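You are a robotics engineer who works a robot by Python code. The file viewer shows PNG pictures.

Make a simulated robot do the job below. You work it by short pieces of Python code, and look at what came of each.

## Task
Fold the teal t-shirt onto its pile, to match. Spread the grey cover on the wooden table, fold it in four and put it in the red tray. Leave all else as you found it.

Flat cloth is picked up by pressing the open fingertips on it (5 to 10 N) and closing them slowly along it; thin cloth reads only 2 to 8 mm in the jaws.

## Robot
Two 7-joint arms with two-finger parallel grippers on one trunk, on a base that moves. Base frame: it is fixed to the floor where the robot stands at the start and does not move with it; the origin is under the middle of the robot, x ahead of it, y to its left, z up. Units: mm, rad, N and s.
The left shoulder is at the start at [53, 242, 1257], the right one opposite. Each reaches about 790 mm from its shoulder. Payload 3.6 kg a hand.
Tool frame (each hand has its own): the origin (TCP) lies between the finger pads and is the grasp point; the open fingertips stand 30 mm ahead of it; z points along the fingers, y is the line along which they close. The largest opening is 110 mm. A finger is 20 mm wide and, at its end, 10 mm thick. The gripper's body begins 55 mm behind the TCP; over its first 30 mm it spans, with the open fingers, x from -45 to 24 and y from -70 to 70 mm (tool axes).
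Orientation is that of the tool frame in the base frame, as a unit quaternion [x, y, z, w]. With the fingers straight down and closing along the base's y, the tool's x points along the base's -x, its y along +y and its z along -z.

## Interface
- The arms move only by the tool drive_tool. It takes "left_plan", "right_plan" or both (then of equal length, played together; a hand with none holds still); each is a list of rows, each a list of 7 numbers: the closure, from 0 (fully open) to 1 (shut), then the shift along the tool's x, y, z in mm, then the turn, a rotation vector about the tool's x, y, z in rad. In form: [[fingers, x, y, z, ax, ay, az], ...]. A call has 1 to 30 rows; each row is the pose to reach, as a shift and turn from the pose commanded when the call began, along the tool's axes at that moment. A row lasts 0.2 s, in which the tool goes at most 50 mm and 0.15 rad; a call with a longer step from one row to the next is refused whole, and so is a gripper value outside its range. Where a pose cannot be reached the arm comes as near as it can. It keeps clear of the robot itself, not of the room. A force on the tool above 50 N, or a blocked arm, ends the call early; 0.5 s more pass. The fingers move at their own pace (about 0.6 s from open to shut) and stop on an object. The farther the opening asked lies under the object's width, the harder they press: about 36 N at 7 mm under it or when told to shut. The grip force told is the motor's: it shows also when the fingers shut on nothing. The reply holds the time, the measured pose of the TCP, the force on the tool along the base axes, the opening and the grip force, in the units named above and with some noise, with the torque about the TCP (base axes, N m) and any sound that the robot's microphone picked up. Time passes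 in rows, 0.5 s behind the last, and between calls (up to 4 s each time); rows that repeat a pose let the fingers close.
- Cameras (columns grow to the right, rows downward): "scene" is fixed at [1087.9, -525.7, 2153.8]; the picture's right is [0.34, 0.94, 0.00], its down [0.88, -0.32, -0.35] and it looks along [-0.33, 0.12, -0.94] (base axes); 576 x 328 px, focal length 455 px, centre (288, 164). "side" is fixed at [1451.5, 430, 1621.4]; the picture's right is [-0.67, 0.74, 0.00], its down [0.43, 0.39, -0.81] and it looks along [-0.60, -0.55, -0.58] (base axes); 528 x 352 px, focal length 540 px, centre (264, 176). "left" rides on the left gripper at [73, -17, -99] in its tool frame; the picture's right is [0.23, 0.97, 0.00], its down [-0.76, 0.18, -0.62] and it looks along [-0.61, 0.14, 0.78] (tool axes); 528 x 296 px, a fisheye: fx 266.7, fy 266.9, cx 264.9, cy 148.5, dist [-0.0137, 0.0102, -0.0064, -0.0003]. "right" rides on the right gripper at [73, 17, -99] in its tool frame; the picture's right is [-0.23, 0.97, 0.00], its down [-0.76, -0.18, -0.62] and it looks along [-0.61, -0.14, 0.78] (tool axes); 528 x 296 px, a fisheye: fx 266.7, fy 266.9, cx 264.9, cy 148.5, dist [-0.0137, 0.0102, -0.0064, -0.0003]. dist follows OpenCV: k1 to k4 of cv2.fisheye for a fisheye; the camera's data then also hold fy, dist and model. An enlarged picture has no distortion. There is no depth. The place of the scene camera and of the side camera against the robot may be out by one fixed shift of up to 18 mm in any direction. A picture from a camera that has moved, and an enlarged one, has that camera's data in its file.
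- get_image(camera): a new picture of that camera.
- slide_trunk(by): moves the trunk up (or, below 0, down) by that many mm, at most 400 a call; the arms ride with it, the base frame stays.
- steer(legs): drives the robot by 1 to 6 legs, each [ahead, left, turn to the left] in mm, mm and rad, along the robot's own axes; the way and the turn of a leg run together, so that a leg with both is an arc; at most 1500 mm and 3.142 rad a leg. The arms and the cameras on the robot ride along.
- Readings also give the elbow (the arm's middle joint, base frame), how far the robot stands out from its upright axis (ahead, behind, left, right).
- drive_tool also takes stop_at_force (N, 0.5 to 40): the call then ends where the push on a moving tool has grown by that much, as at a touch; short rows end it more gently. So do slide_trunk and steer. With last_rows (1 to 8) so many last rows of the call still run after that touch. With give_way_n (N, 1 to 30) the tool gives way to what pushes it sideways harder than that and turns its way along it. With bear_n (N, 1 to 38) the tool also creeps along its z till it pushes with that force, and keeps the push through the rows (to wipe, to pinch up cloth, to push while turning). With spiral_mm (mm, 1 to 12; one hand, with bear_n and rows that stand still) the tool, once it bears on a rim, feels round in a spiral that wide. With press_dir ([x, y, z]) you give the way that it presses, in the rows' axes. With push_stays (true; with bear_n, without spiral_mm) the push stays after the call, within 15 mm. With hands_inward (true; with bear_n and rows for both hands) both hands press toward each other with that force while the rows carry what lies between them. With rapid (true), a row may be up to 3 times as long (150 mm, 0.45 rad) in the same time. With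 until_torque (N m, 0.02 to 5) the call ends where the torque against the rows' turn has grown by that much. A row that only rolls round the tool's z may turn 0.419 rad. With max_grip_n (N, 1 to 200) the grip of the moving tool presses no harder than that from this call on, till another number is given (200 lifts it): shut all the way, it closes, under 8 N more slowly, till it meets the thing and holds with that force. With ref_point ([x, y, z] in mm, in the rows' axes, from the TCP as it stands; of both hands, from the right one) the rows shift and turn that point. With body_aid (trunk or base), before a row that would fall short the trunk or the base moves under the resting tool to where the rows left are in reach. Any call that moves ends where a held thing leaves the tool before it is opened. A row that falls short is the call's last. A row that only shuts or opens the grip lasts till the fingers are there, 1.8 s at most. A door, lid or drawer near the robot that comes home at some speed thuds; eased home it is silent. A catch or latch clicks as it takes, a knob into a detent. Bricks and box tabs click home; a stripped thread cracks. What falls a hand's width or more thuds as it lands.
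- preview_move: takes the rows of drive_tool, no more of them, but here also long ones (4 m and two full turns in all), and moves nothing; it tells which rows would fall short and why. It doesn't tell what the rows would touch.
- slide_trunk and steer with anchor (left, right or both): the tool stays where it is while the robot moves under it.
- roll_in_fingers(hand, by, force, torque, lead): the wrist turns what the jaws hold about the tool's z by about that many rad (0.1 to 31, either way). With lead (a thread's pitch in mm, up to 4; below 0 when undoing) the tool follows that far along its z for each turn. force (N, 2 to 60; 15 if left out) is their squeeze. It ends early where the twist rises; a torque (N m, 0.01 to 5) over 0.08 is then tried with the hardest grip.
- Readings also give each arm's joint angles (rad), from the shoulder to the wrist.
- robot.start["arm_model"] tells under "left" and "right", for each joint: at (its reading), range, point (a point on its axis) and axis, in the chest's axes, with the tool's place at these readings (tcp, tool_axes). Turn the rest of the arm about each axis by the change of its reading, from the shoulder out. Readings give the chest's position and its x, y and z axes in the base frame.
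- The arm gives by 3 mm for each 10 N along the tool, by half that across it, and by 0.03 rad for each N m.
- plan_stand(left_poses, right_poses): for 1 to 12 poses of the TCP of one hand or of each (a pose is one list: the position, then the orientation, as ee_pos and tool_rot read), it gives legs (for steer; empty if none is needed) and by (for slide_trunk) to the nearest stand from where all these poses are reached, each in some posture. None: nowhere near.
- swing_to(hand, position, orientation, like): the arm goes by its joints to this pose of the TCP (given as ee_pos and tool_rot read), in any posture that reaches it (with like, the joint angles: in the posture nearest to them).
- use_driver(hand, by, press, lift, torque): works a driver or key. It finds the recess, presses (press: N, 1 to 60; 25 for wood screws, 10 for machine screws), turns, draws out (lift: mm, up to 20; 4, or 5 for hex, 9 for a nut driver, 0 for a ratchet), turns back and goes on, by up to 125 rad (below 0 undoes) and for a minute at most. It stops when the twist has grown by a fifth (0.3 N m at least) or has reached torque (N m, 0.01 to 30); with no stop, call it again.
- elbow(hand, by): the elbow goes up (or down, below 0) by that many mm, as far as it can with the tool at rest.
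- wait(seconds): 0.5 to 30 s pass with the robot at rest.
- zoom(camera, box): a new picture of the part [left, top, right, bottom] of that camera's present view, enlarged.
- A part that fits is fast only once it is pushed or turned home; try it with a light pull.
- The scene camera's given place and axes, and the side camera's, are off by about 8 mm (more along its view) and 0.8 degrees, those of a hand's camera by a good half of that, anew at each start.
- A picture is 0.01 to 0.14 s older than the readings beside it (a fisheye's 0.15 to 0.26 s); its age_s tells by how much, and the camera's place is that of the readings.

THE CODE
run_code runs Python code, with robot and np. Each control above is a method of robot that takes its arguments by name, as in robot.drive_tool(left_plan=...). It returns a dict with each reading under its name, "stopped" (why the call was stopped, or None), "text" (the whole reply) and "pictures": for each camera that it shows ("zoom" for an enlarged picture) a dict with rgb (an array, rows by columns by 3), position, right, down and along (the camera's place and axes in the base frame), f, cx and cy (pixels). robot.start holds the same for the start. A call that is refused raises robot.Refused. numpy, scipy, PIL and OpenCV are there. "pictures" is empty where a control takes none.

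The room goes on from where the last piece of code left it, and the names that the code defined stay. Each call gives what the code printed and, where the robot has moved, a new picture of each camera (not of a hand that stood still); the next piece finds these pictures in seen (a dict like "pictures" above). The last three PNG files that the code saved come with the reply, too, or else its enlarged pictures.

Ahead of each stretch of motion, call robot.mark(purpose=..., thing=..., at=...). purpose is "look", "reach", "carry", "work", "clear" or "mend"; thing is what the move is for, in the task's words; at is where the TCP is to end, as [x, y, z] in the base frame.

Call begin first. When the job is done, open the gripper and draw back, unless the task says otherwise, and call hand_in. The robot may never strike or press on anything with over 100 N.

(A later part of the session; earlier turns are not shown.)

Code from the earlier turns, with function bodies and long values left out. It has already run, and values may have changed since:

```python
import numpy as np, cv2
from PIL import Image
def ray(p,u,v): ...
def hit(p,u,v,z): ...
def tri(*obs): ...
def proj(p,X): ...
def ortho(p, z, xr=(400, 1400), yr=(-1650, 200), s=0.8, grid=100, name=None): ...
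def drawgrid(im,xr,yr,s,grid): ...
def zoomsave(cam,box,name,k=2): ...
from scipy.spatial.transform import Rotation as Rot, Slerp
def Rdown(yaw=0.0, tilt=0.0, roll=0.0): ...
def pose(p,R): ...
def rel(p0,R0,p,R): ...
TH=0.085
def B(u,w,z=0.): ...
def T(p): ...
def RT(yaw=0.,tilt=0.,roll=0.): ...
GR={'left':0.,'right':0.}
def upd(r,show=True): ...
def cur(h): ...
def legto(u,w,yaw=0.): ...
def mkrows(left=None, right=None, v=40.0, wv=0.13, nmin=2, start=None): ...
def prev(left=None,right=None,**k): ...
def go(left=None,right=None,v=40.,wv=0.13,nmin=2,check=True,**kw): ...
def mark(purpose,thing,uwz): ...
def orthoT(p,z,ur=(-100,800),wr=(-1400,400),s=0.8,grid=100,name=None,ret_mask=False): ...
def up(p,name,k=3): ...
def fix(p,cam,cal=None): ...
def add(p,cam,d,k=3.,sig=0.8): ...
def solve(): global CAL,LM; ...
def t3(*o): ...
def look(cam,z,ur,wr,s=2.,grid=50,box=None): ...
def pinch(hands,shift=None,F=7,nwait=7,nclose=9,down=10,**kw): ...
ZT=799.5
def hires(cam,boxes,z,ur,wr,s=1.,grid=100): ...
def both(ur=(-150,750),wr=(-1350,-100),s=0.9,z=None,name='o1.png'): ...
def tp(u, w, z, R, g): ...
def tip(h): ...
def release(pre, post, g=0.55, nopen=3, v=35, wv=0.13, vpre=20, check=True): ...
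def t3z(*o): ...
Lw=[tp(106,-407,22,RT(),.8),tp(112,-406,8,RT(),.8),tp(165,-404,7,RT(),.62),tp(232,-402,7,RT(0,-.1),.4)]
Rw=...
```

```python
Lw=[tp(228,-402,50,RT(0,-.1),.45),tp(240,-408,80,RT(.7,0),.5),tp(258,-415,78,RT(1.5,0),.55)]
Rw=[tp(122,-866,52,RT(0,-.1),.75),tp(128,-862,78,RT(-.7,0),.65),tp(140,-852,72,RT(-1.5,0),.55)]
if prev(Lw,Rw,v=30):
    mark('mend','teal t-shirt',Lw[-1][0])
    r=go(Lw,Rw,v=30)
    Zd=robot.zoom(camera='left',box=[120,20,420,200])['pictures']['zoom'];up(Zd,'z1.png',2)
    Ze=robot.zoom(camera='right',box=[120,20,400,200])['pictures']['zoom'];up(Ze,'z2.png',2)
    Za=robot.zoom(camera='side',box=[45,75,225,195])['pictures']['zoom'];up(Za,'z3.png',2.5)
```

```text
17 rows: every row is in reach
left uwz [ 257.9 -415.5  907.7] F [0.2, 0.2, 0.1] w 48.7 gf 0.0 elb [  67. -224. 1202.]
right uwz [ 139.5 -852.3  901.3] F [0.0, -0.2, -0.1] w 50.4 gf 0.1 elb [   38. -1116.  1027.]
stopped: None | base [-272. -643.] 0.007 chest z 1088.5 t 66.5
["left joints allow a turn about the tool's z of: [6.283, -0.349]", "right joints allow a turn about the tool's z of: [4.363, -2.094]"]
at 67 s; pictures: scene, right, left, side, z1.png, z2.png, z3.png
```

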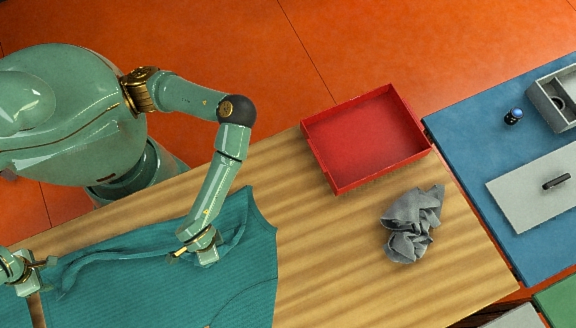

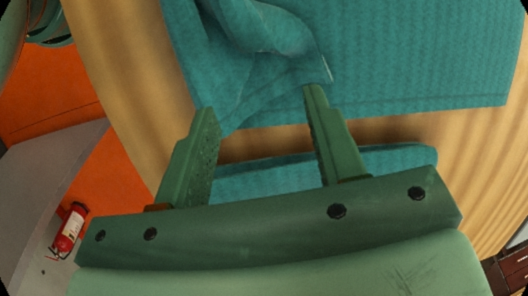

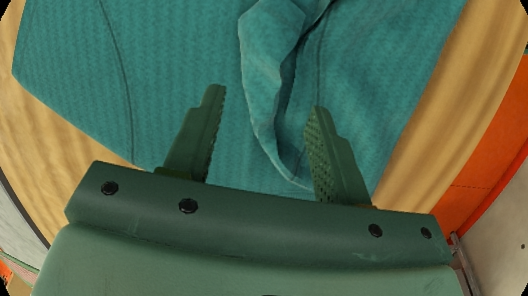

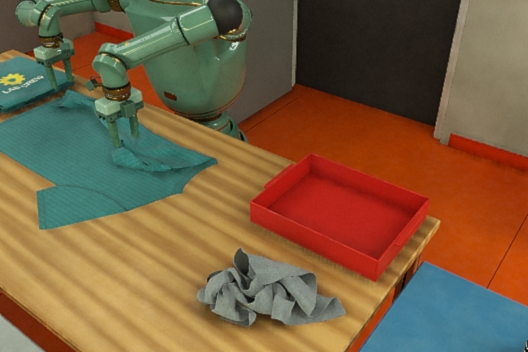

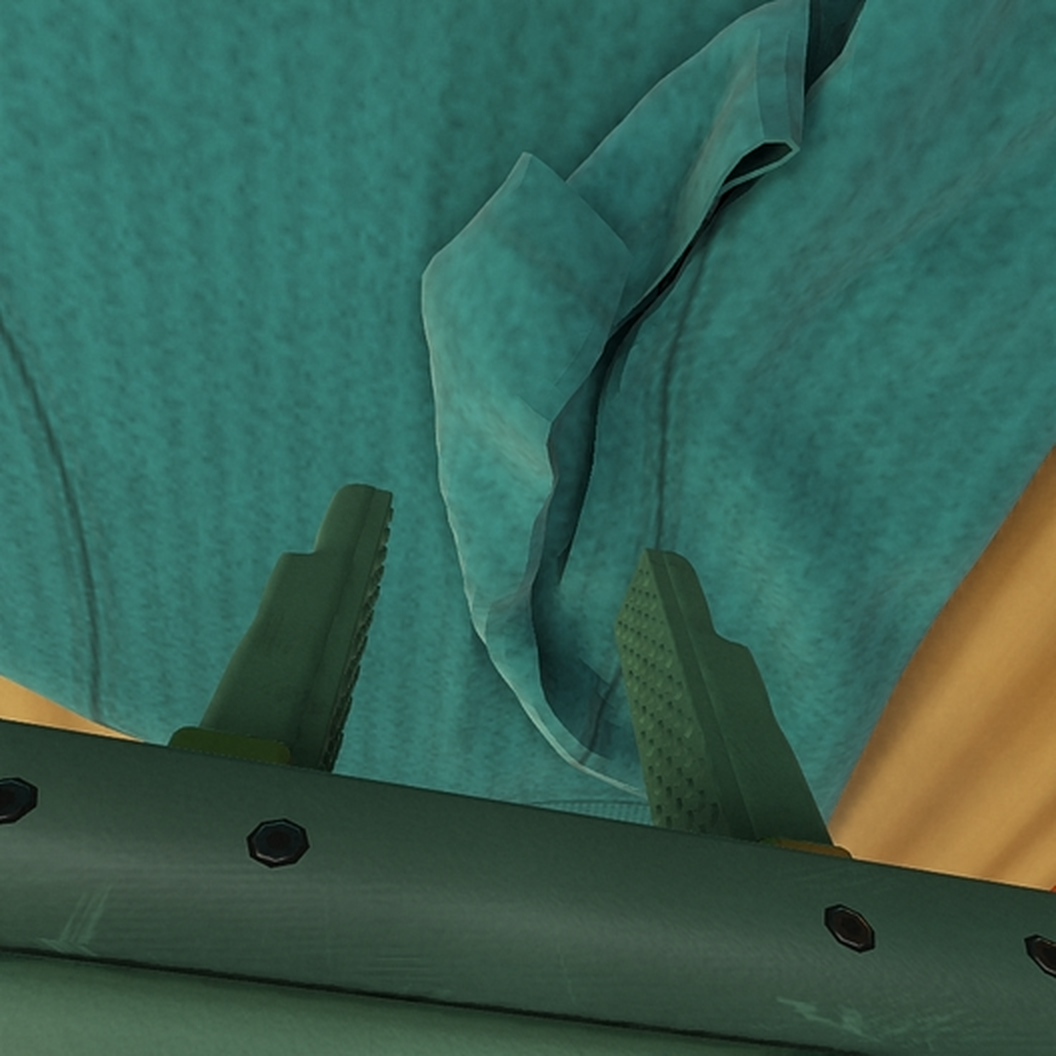

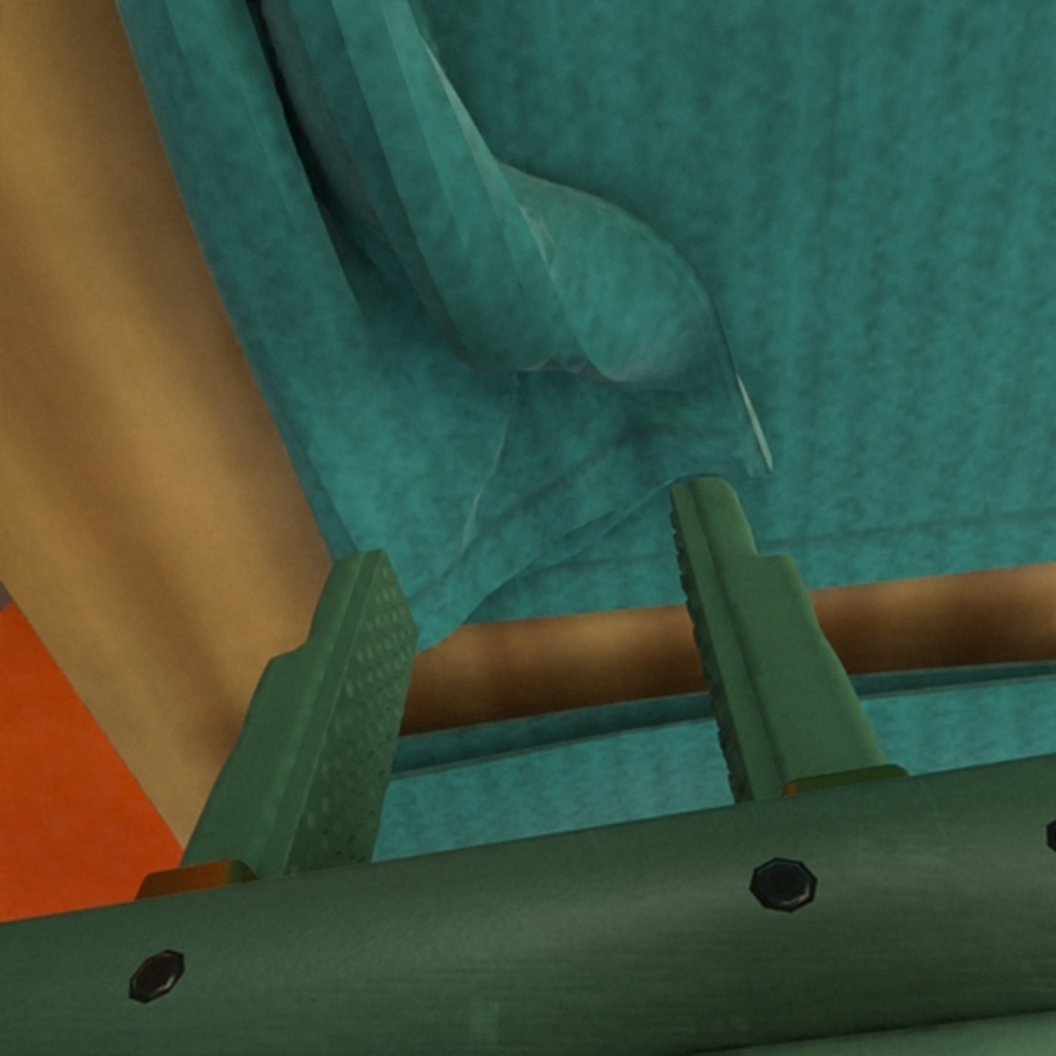

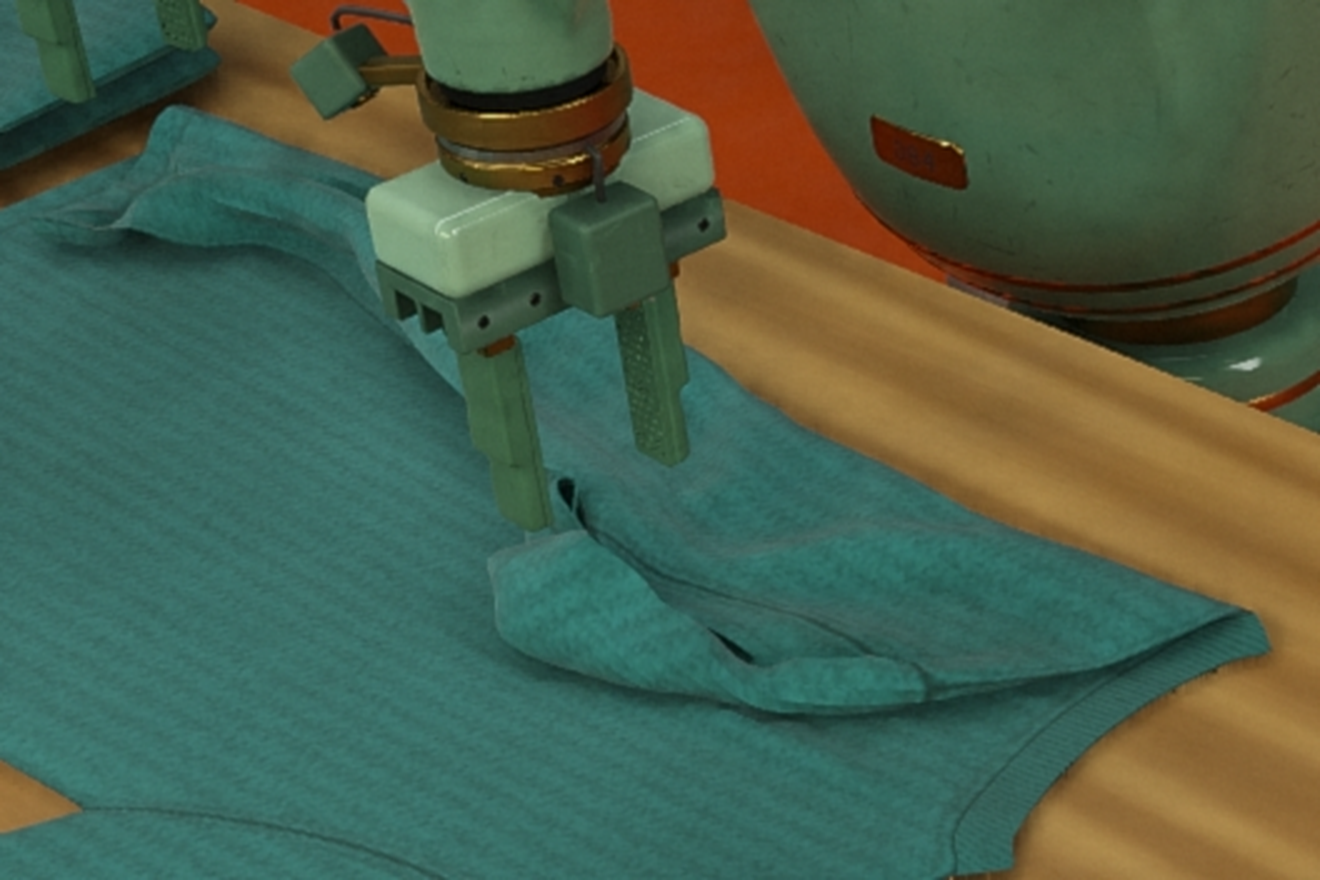

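```python
Zb=robot.zoom(camera='scene',box=[25,235,135,315])['pictures']['zoom'];up(Zb,'z1.png',2.4)
Zc=robot.zoom(camera='side',box=[35,80,123,139])['pictures']['zoom'];up(Zc,'z2.png',2.4)
print('sl peak',t3z((Zd,'left',550,425,2),(Za,'side',585,533,2.5)))
print('sl corner',t3z((Zd,'left',527,153,2),(Za,'side',487,560,2.5)),t3z((Zd,'left',423,280,2),(Za,'side',492,590,2.5)))
print('sl low',t3z((Zd,'left',795,148,2),(Za,'side',567,478,2.5)))
a=orthoT(fix(Zd,'left'),ZT+25,(100,380),(-540,-240),2.2,20);b=orthoT(fix(Ze,'right'),ZT+8,(0,280),(-960,-700),2.2,20)
c,_=look('scene',ZT+3,(-50,350),(-1000,-160),1.467,50)
top=np.hstack([a,b]);Image.fromarray(np.vstack([top[:,:1230],c[:,:1230]])).save('o1.png')
```

```text
sl peak (array([ 253., -434.,   48.]), [0.6, 0.6])
sl corner (array([ 266., -479.,   26.]), [0.5, 0.5]) (array([ 284., -454.,   32.]), [0.3, 0.3])
sl low (array([ 217., -488.,   34.]), [1.1, 1.1])
at 67 s; pictures: z1.png, z2.png, o1.png
```

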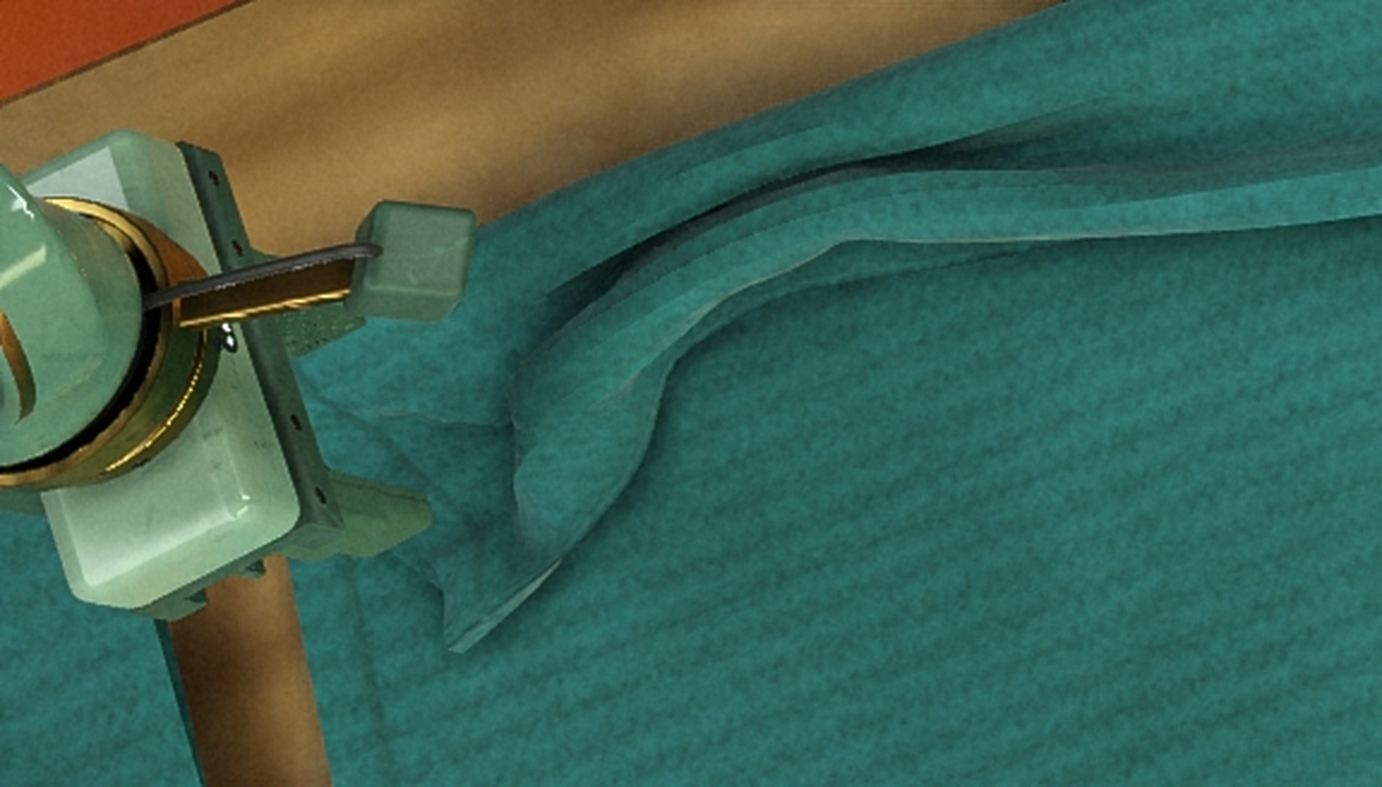

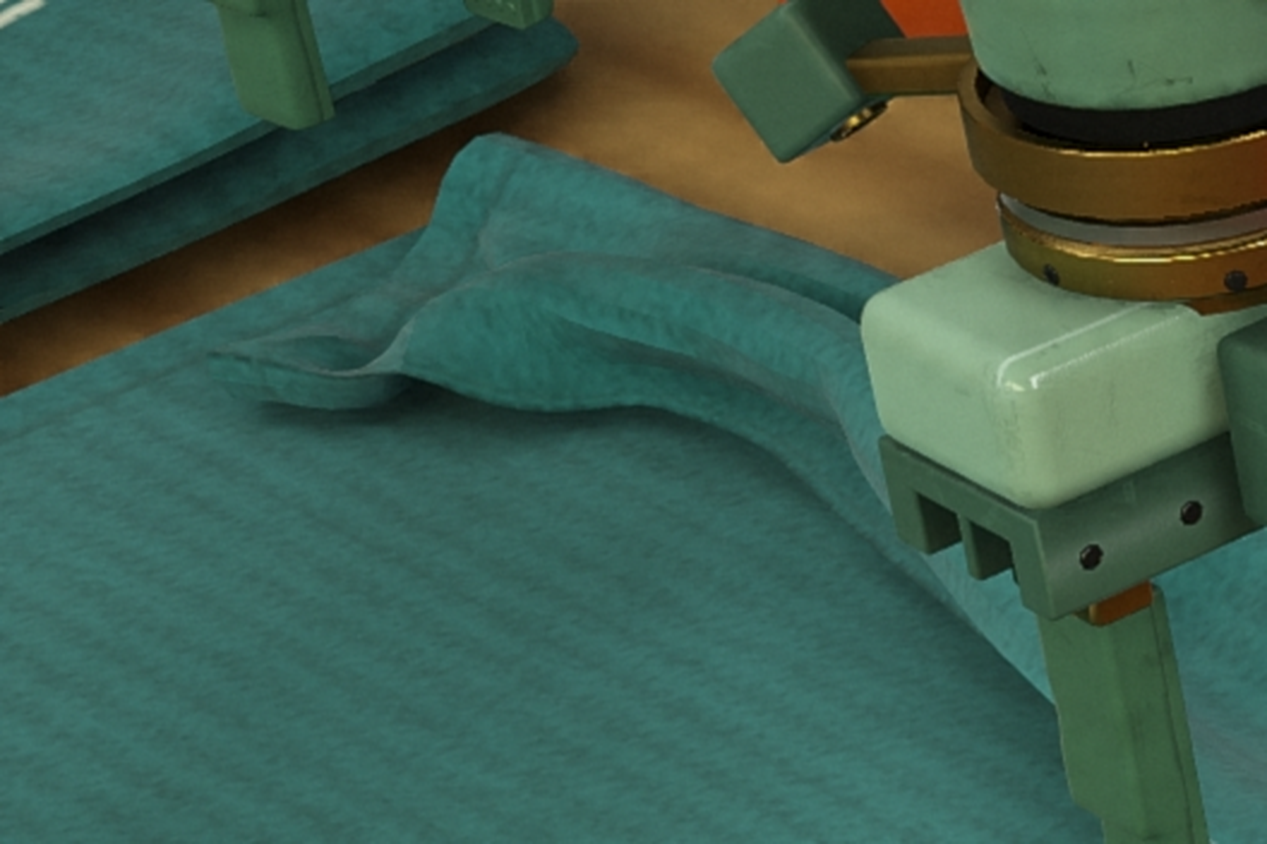

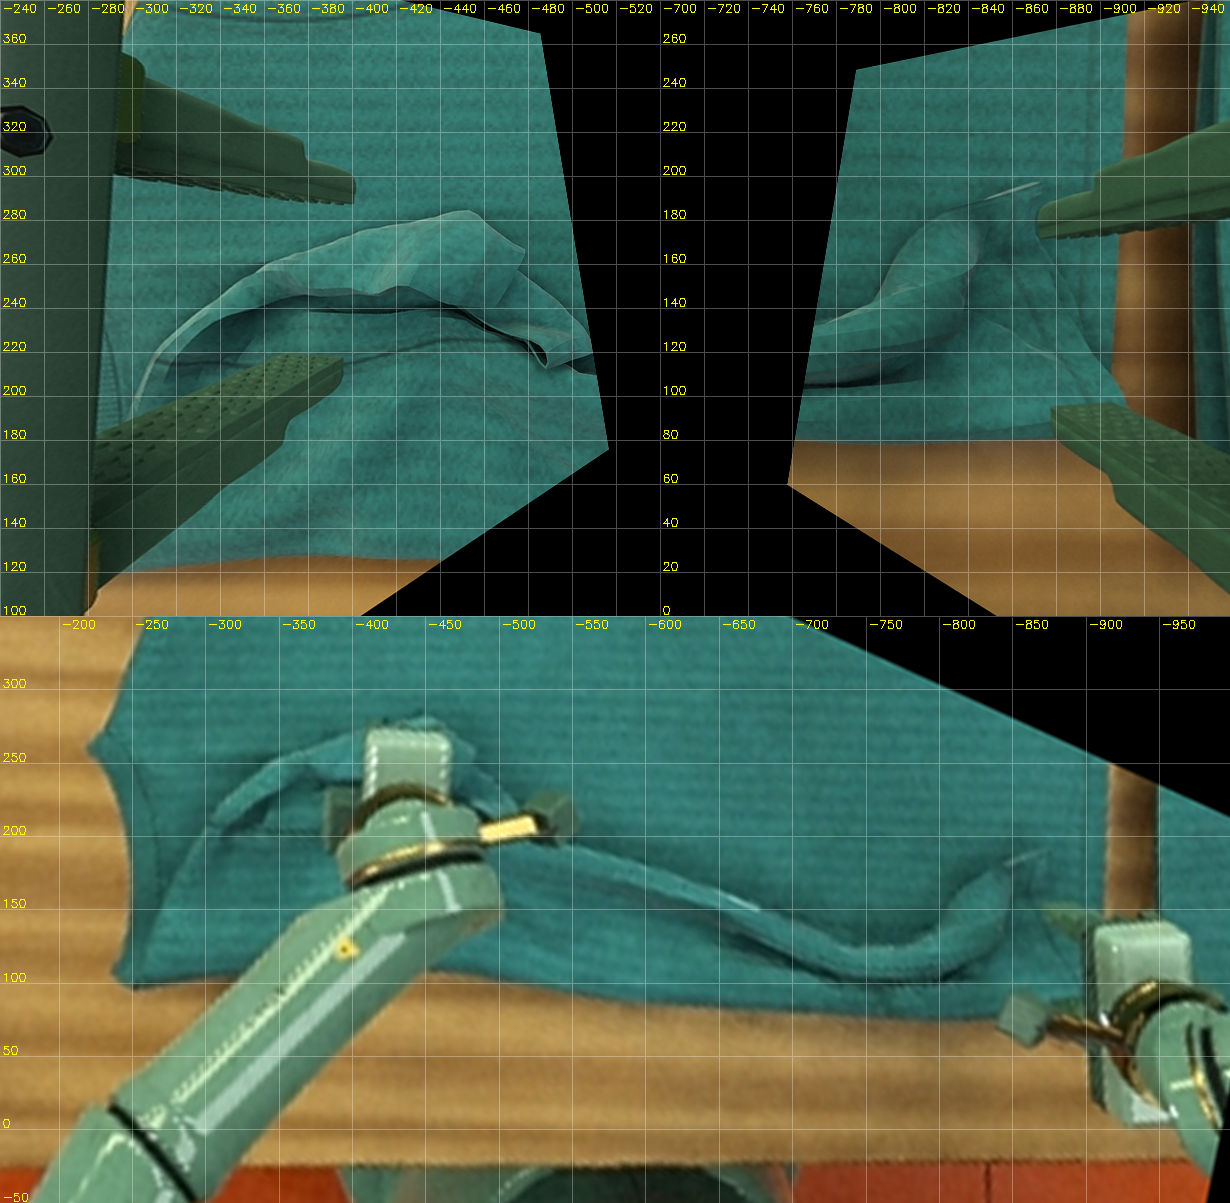

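```python
print('tip',t3z((Ze,'right',770,468,2),(Zb,'scene',458,650,2.4),(Zc,'side',212,352,2.4)))
print('strip end',t3z((Ze,'right',738,378,2),(Zb,'scene',557,565,2.4)))
print('roll',t3z((Ze,'right',530,215,2),(Zb,'scene',625,385,2.4)))
print('tuck',t3z((Ze,'right',517,375,2),(Zb,'scene',515,427,2.4)))
for yl,tl in((1.4,-.18),(1.25,-.18),(1.25,-.1)):
  Lw=[tp(262,-448,24,RT(yl,0),.45),tp(190,-425,130,Rdown(TH,-.1)*Rot.from_euler('z',-yl),1),tp(22,-400,200,Rdown(TH,tl,.15)*Rot.from_euler('z',-yl),1),tp(160,-400,150,Rdown(TH,-.3)*Rot.from_euler('z',-yl),1),tp(243,-400,16,Rdown(TH,-.55)*Rot.from_euler('z',-yl),1)]
  Rw=[tp(186,-858,4,RT(-1.3,0),.65),tp(130,-875,62,Rdown(TH,-.1)*Rot.from_euler('z',1.45),1),tp(28,-888,92,Rdown(TH,-.3)*Rot.from_euler('z',1.57),1),tp(95,-888,70,Rdown(TH,-.5)*Rot.from_euler('z',1.57),1),tp(135,-888,14,Rdown(TH,-.75)*Rot.from_euler('z',1.57),1)]
  prev(Lw,Rw)
```

```text
tip (array([ 196., -868.,   15.]), [0.7, 1.0, 1.2])
strip end (array([ 187., -838.,   22.]), [4.5, 4.5])
roll (array([ 148., -803.,   24.]), [1.8, 1.8])
tuck (array([ 139., -840.,    6.]), [0.6, 0.6])
21 rows: left hand would fall short: row 10, 11, 12 (row 10: joint 1, 7 at its end (1 is at the shoulder); short by 5.0 mm and 0.0 rad; another posture of the arm reaches the last pose; with body_aid the robot looks for a place from which the rows are in reach)
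21 rows: left hand would fall short: row 11, 12 (row 11: joint 1, 5, 7 at its end (1 is at the shoulder); short by 6.0 mm and 0.0 rad; another posture of the arm reaches the last pose; with body_aid the robot looks for a place from which the rows are in reach)
21 rows: left hand would fall short: row 11, 12 (row 11: joint 1, 7 at its end (1 is at the shoulder); short by 11.0 mm and 0.017 rad; another posture of the arm reaches the last pose; with body_aid the robot looks for a place from which the rows are in reach)
at 67 s; pictures: scene, side
```

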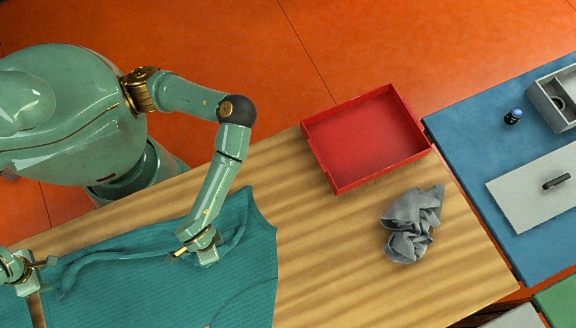

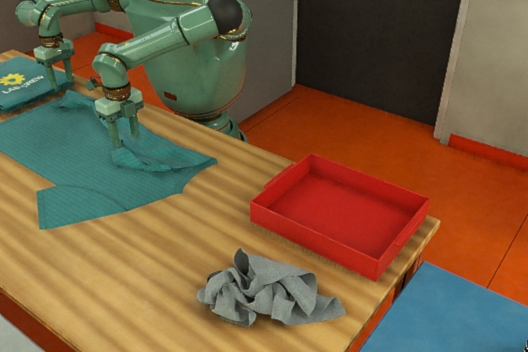

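```python
def RW(tilt=0.,yaw=0.,roll=0.): return Rdown(TH,tilt,roll)*Rot.from_euler('z',-yaw)
def grab(left=None,right=None,v=25,wv=.13,nclose=5,shift=None,gend=1.,**kw):
    rows=mkrows(left,right,v=v,wv=wv);shift=shift or {}
    for h,w in(('left',left),('right',right)):
        if not w: continue
        P=rows[h+'_plan'];last=P[-1];p0,R0=cur(h)
        s=R0.inv().apply(B(*shift[h])-B(0,0,0)) if h in shift else np.zeros(3)
        for i in range(1,nclose+1):
            a=i/nclose;P.append([last[0]+(gend-last[0])*a]+list(np.array(last[1:4])+s*a)+last[4:])
    t=robot.preview_move(**rows)['text']
    if not t.startswith('every row'): raise RuntimeError(t)
    r=robot.drive_tool(**rows,**kw)
    for h,w in(('left',left),('right',right)):
        if w: GR[h]=gend
    return upd(r)
Lw=[tp(264,-452,64,RW(0,1.45),.51),tp(264,-458,22,RW(0,1.45),.51)]
Rw=[tp(186,-858,42,RW(0,-1.25),.64),tp(191,-858,4.5,RW(0,-1.25),.64)]
mark('mend','teal t-shirt',Lw[-1][0])
r=grab(Lw,Rw,v=22)
Za=robot.zoom(camera='side',box=[30,75,210,195])['pictures']['zoom'];up(Za,'z3.png',2.3)
```

```text
left uwz [ 263.9 -457.9  851.6] F [0.0, -0.4, 0.1] w 4.8 gf 35.7 elb [ 100. -258. 1173.]
right uwz [ 191.  -857.5  834.1] F [0.0, 0.2, 0.4] w 2.1 gf 36.2 elb [   42. -1106.  1006.]
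stopped: None | base [-272. -643.] 0.007 chest z 1088.5 t 70.7
['left_mean force: [-0.09, -0.14, 0.18]', 'right_mean force: [-0.23, 0.02, 0.33]', "left joints allow a turn about the tool's z of: [6.283, -0.349]", "right joints allow a turn about the tool's z of: [4.712, -1.745]"]
at 71 s; pictures: scene, right, left, side, z3.png
```

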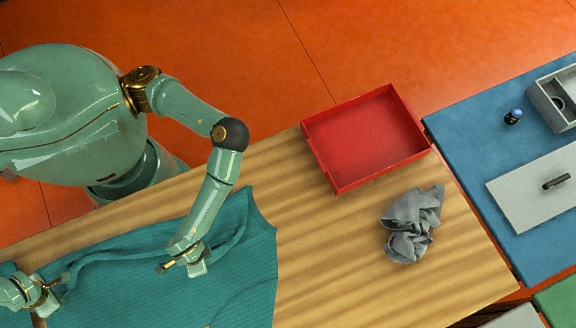

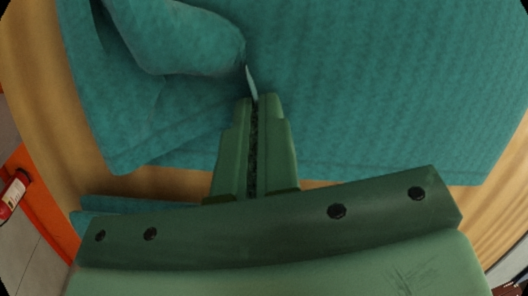

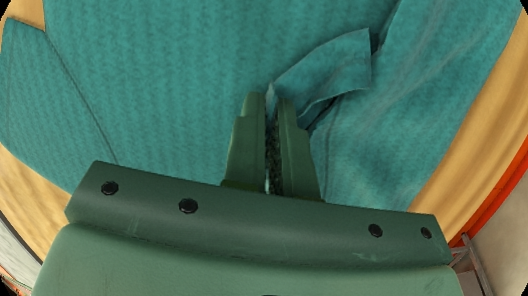

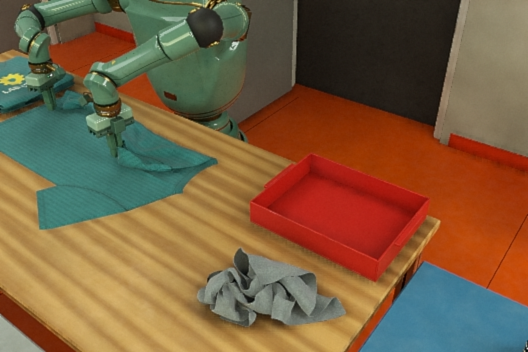

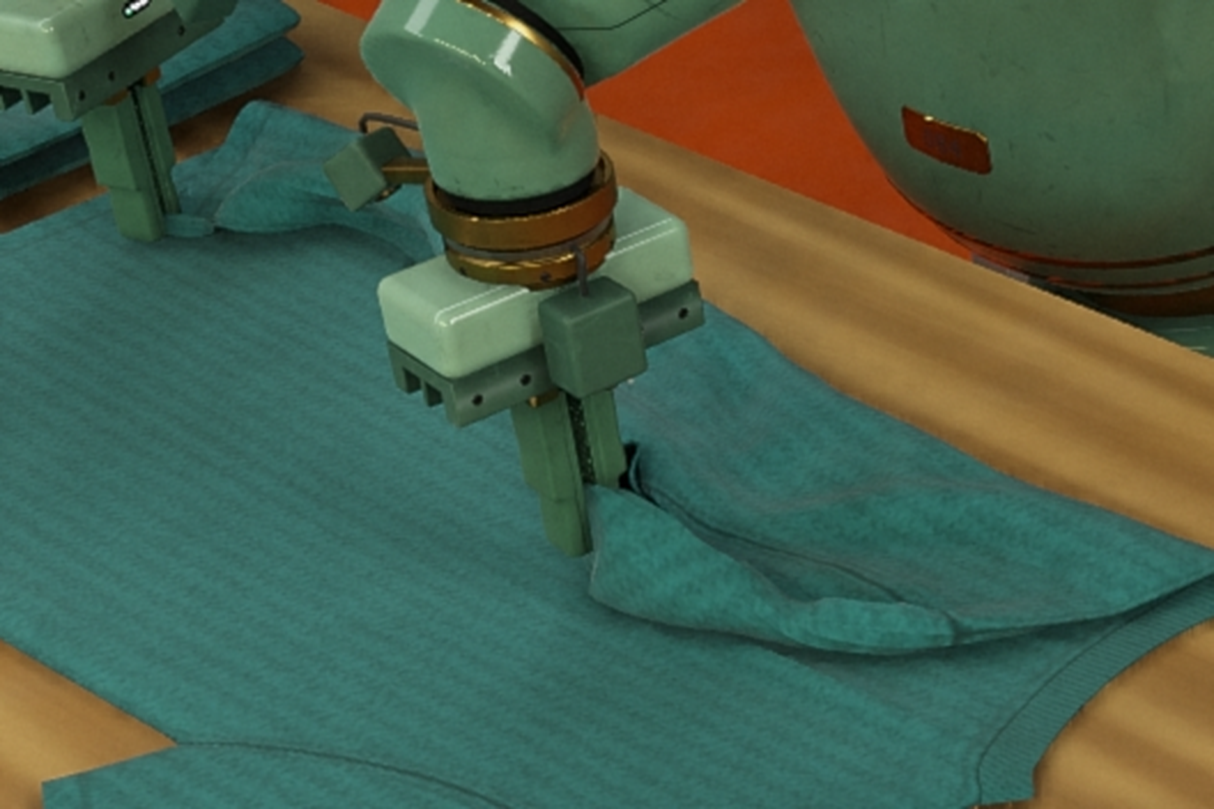

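```python
ok=False
for (ub,zb,yl,tl,ro) in [(22,200,1.25,-.2,.25),(30,203,1.2,-.2,.25),(30,203,1.0,-.2,.25),(40,205,1.0,-.18,.2),(40,205,1.0,-.18,.35)]:
    Lw=[tp(250,-440,75,RW(-.03,1.4),1),tp(160,-410,165,RW(-.12,yl,ro/2),1),tp(ub,-400,zb,RW(tl,yl,ro),1)]
    Rw=[tp(178,-866,34,RW(-.03,-1.3),1),tp(115,-882,78,RW(-.15,-1.5),1),tp(28,-888,92,RW(-.3,-1.57),1)]
    if prev(Lw,Rw,v=28): ok=True;print(ub,zb,yl,tl,ro);break
if ok:
    mark('mend','teal t-shirt',Lw[-1][0])
    r=go(Lw,Rw,v=28)
    Za=robot.zoom(camera='side',box=[30,40,250,195])['pictures']['zoom'];up(Za,'z3.png',2.5)
    c,_=look('scene',ZT+3,(-100,350),(-1000,-160),1.467,50);Image.fromarray(c).save('o1.png')
```

```text
13 rows: left hand would fall short: row 12, 13 (row 12: joint 1, 5 at its end (1 is at the shoulder); short by 15.0 mm and 0.017 rad; another posture of the arm reaches the last pose; with body_aid the robot looks for a place from which the rows are in reach)
13 rows: left hand would fall short: row 12, 13 (row 12: joint 1, 5 at its end (1 is at the shoulder); short by 15.0 mm and 0.017 rad; another posture of the arm reaches the last pose; with body_aid the robot looks for a place from which the rows are in reach)
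13 rows: left hand would fall short: row 12, 13 (row 12: joint 1, 5 at its end (1 is at the shoulder); short by 15.0 mm and 0.017 rad; another posture of the arm reaches the last pose; with body_aid the robot looks for a place from which the rows are in reach)
13 rows: left hand would fall short: row 12, 13 (row 12: joint 1, 5 at its end (1 is at the shoulder); short by 5.0 mm and 0.0 rad; another posture of the arm reaches the last pose; with body_aid the robot looks for a place from which the rows are in reach)
13 rows: left hand would fall short: row 12, 13 (row 12: joint 1, 5 at its end (1 is at the shoulder); short by 9.0 mm and 0.017 rad; another posture of the arm reaches the last pose; with body_aid the robot looks for a place from which the rows are in reach)
at 71 s; pictures: scene, side
```

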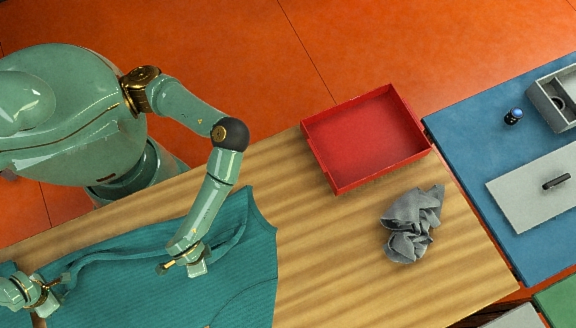

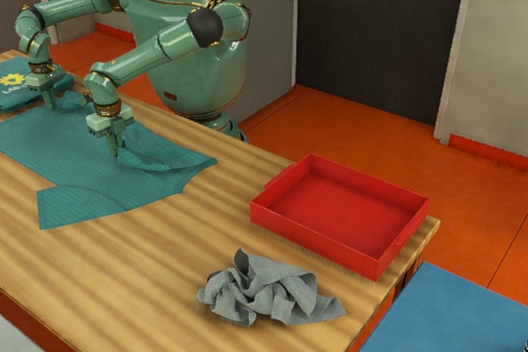

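```python
Lw=[tp(250,-440,75,RW(-.03,1.4),1),tp(180,-412,155,RW(-.08,1.3),1),tp(110,-402,185,RW(-.12,1.3),1)]
Rw=[tp(178,-866,34,RW(-.03,-1.3),1),tp(125,-880,72,RW(-.12,-1.5),1),tp(75,-886,88,RW(-.2,-1.57),1)]
mark('mend','teal t-shirt',tp(20,-400,203,RW(-.15,1.3),1)[0])
r=go(Lw,Rw,v=28)
r=upd(robot.slide_trunk(by=130,anchor='both'))
Lw=[tp(20,-400,203,RW(-.15,1.3),1)];Rw=[tp(26,-888,94,RW(-.2,-1.57),1)]
if prev(Lw,Rw,v=28): r=go(Lw,Rw,v=28)
Za=robot.zoom(camera='side',box=[30,40,250,195])['pictures']['zoom'];up(Za,'z3.png',2.5)
c,_=look('scene',ZT+3,(-100,350),(-1000,-160),1.467,50);Image.fromarray(c).save('o1.png')
```

```text
left uwz [ 113.  -401.9 1013.2] F [0.3, -0.4, 0.1] w 4.8 gf 36.2 elb [ -25. -161. 1233.]
right uwz [  80.2 -887.   916.8] F [0.0, 0.3, 0.1] w 2.1 gf 35.9 elb [    2. -1145.  1039.]
stopped: None | base [-272. -643.] 0.007 chest z 1089.2 t 73.2
["left joints allow a turn about the tool's z of: [6.283, -0.349]", "right joints allow a turn about the tool's z of: [4.538, -1.92]"]
left uwz [ 113.5 -401.8 1012.8] F [-0.1, -0.4, -0.3] w 4.8 gf 36.5 elb [ -12. -176. 1309.]
right uwz [  80.6 -887.1  916.3] F [-0.1, 0.2, -0.2] w 2.1 gf 36.7 elb [  -42. -1129.  1116.]
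stopped: None | base [-272. -643.] 0.007 chest z 1219.0 t 75.7
5 rows: every row is in reach
left uwz [  24.9 -399.4 1033.2] F [0.3, -0.8, -0.5] w 4.6 gf 35.7 elb [ -53. -148. 1318.]
right uwz [  31.9 -887.7  923.6] F [0.0, 0.3, 0.2] w 2.1 gf 36.3 elb [  -65. -1145.  1121.]
stopped: None | base [-272. -643.] 0.007 chest z 1218.8 t 77.5
["left joints allow a turn about the tool's z of: [6.283, -0.175]", "right joints allow a turn about the tool's z of: [4.363, -2.094]"]
at 78 s; pictures: scene, right, left, side, z3.png, o1.png
```

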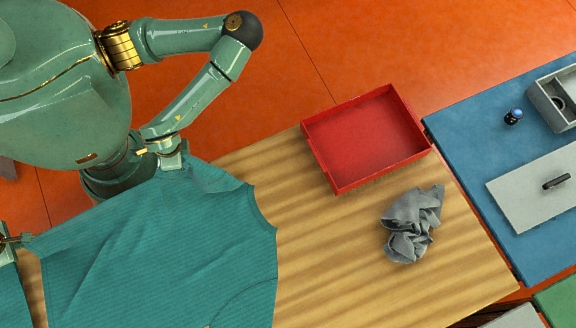

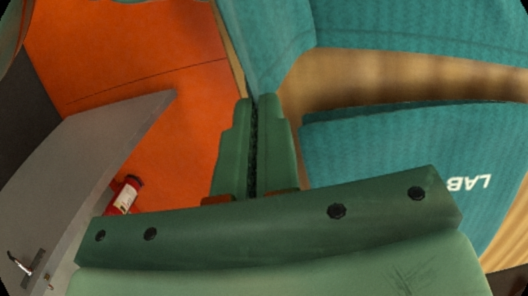

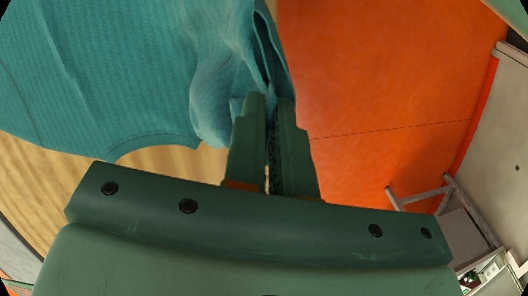

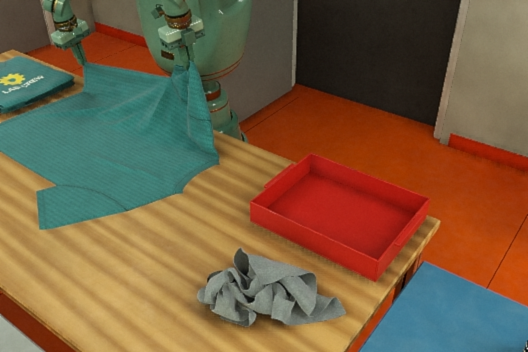

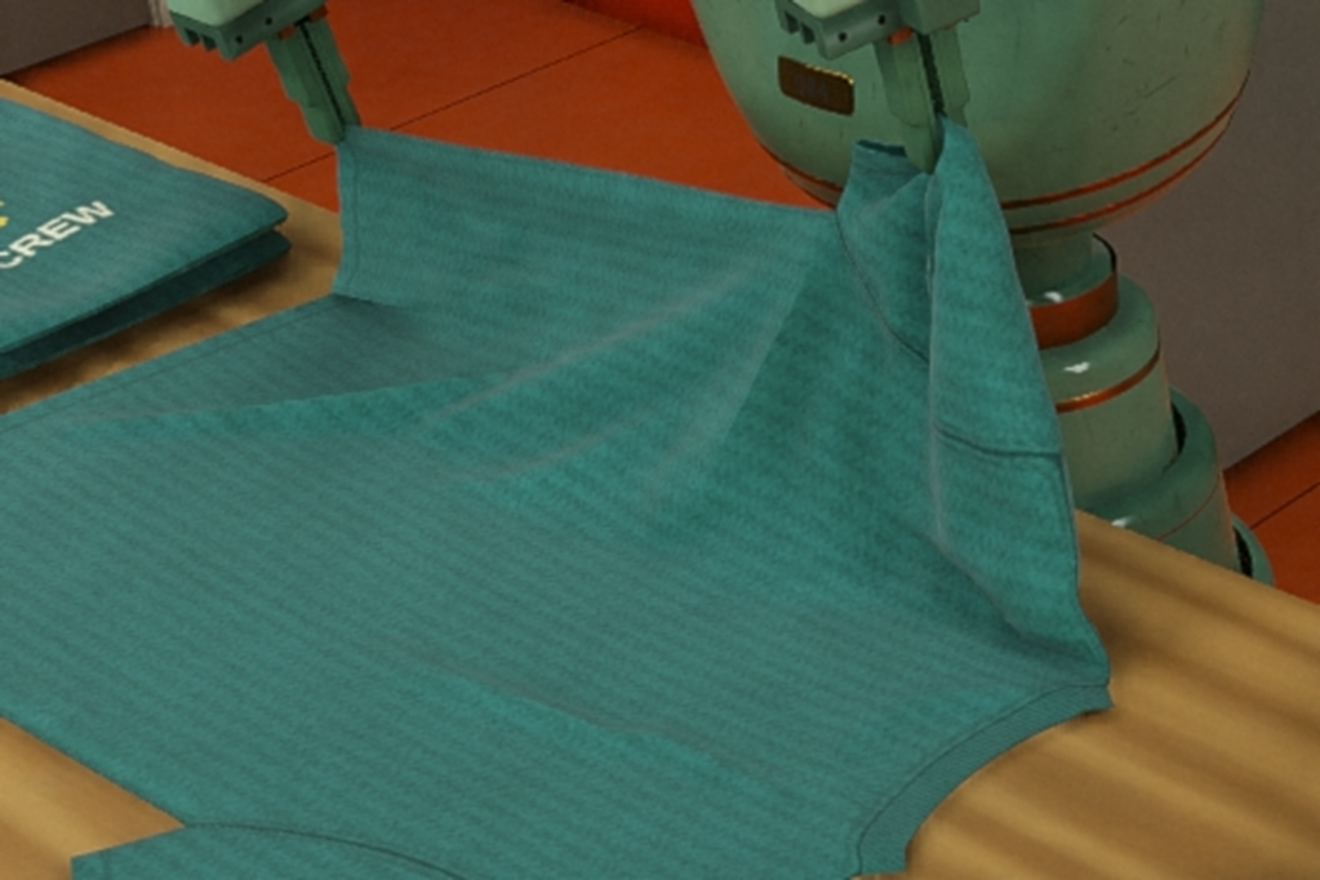

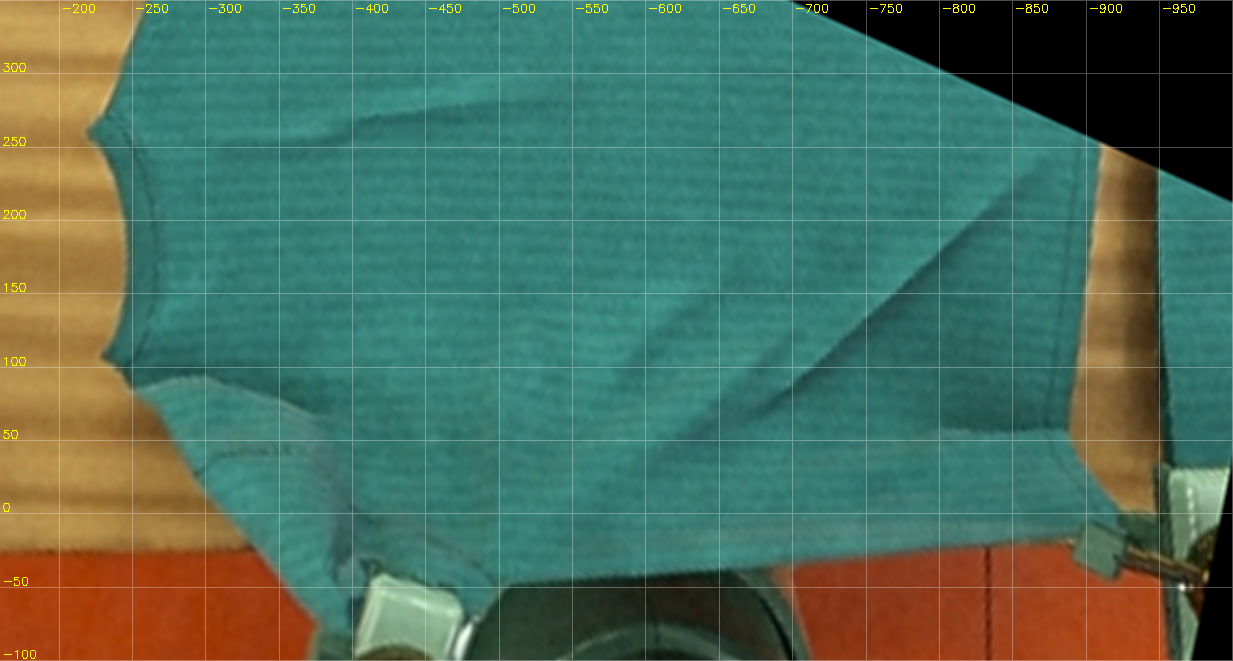

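```python
Zb=robot.zoom(camera='scene',box=[110,120,270,220])['pictures']['zoom'];up(Zb,'z1.png',2.2)
Sp=fix(seen['scene'],'scene')
q=proj(Sp,B(-49,-500,ZT+3))[0];print(q)
print('armpit',t3z((Za,'side',838,210,2.5),(seen['scene'],'scene',q[0],q[1],1)))
q=proj(Sp,B(25,-292,ZT+3))[0]
print('shoulder',t3z((Za,'side',1060,455,2.5),(seen['scene'],'scene',q[0],q[1],1)))
q=proj(Sp,B(56,-888,ZT+3))[0]
print('hem bend',t3z((Za,'side',333,292,2.5),(seen['scene'],'scene',q[0],q[1],1)))
print(tip('left'),tip('right'))
Zd=robot.zoom(camera='left',box=[120,0,400,200])['pictures']['zoom'];up(Zd,'z2.png',1.8)
```

```text
[154.6561562  176.04044129]
armpit (array([  18., -480.,  152.]), [0.2, 0.2])
shoulder (array([  61., -295.,   92.]), [1.2, 1.2])
hem bend (array([  54., -890.,   -2.]), [0.0, 0.0])
[  20.2 -399.3  204.1] [  25.8 -887.7   94.7]
at 78 s; pictures: z1.png, z2.png
```

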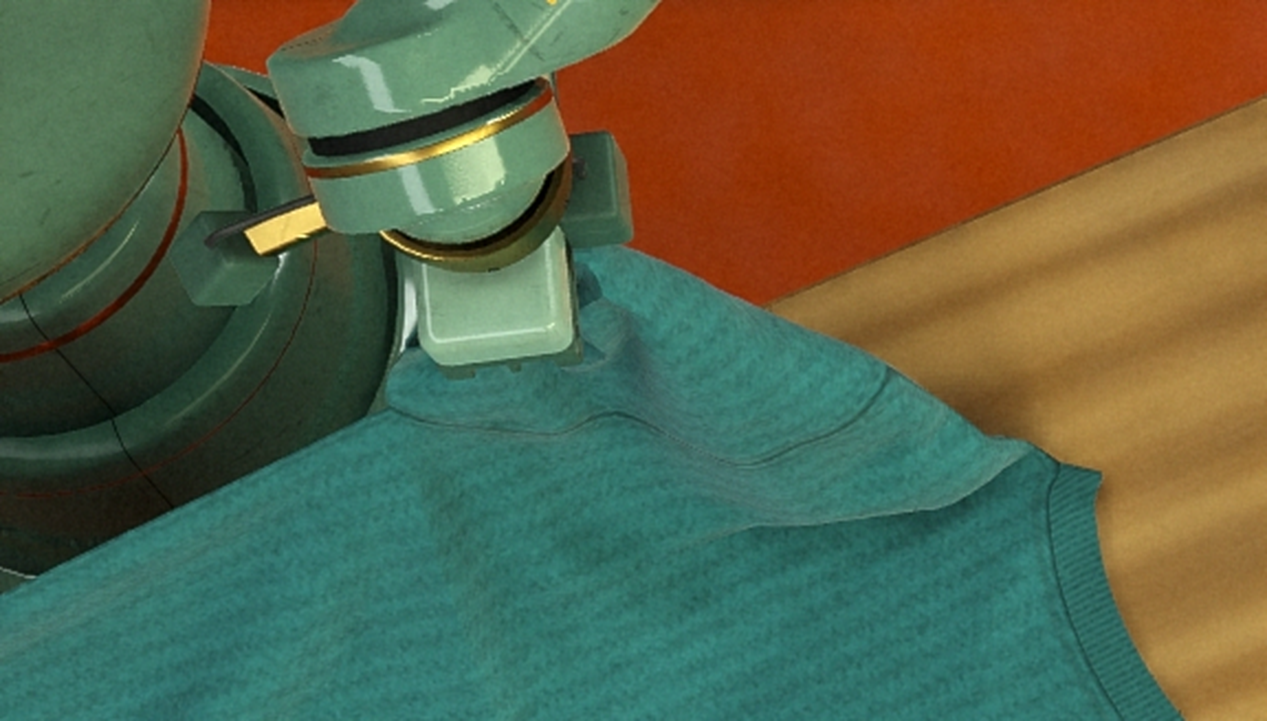

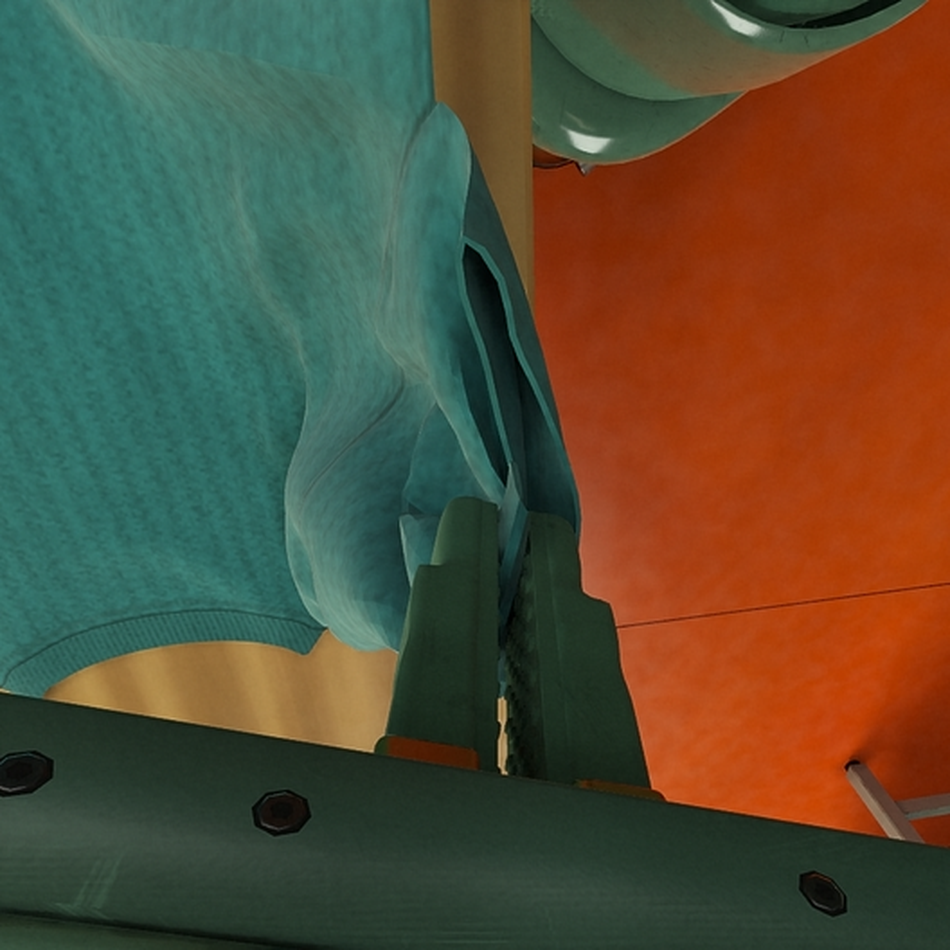

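```python
ok=False
for tl,tr in[(-.85,-.9),(-.7,-.9),(-.6,-.8),(-.55,-.7)]:
    Lw=[tp(-2,-412,152,RW(-.15,1.3),1),tp(75,-413,140,RW(-.3,1.35),1),tp(160,-413,82,RW(tl*.8,1.35),1),tp(196,-413,22,RW(tl,1.35),1)]
    Rw=[tp(8,-905,82,RW(-.22,-1.57),1),tp(58,-906,82,RW(-.4,-1.57),1),tp(105,-906,52,RW(tr*.8,-1.57),1),tp(124,-906,20,RW(tr,-1.57),1)]
    if prev(Lw,Rw,v=25): ok=True;print(tl,tr);break
if ok:
    mark('mend','teal t-shirt',Lw[-1][0])
    r=go(Lw,Rw,v=25)
    a,_=look('scene',ZT+3,(-50,350),(-1000,-150),1.5,50);b,_=look('side',ZT+3,(-50,350),(-1000,-150),1.5,50)
    Image.fromarray(np.vstack([a,b])).save('o1.png')
```

```text
16 rows: left hand would fall short: row 15, 16 (row 15: joint 5 at its end (1 is at the shoulder); short by 9.0 mm and 0.017 rad; the last pose is in reach with the trunk moved by -100.0 mm; with body_aid the robot looks for a place from which the rows are in reach)
16 rows: every row is in reach
-0.7 -0.9
left uwz [ 215.  -412.8  844.9] F [-0.4, -0.4, 0.7] w 4.4 gf 36.9 elb [  82. -353. 1116.]
right uwz [ 147.9 -906.4  838.7] F [-0.7, -0.1, 0.2] w 2.1 gf 36.5 elb [  58. -994. 1096.]
stopped: None | base [-272. -643.] 0.007 chest z 1219.4 t 81.4
["left joints allow a turn about the tool's z of: [5.934, -0.524]", "right joints allow a turn about the tool's z of: [5.411, -0.873]"]
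at 82 s; pictures: scene, right, left, side, o1.png
```

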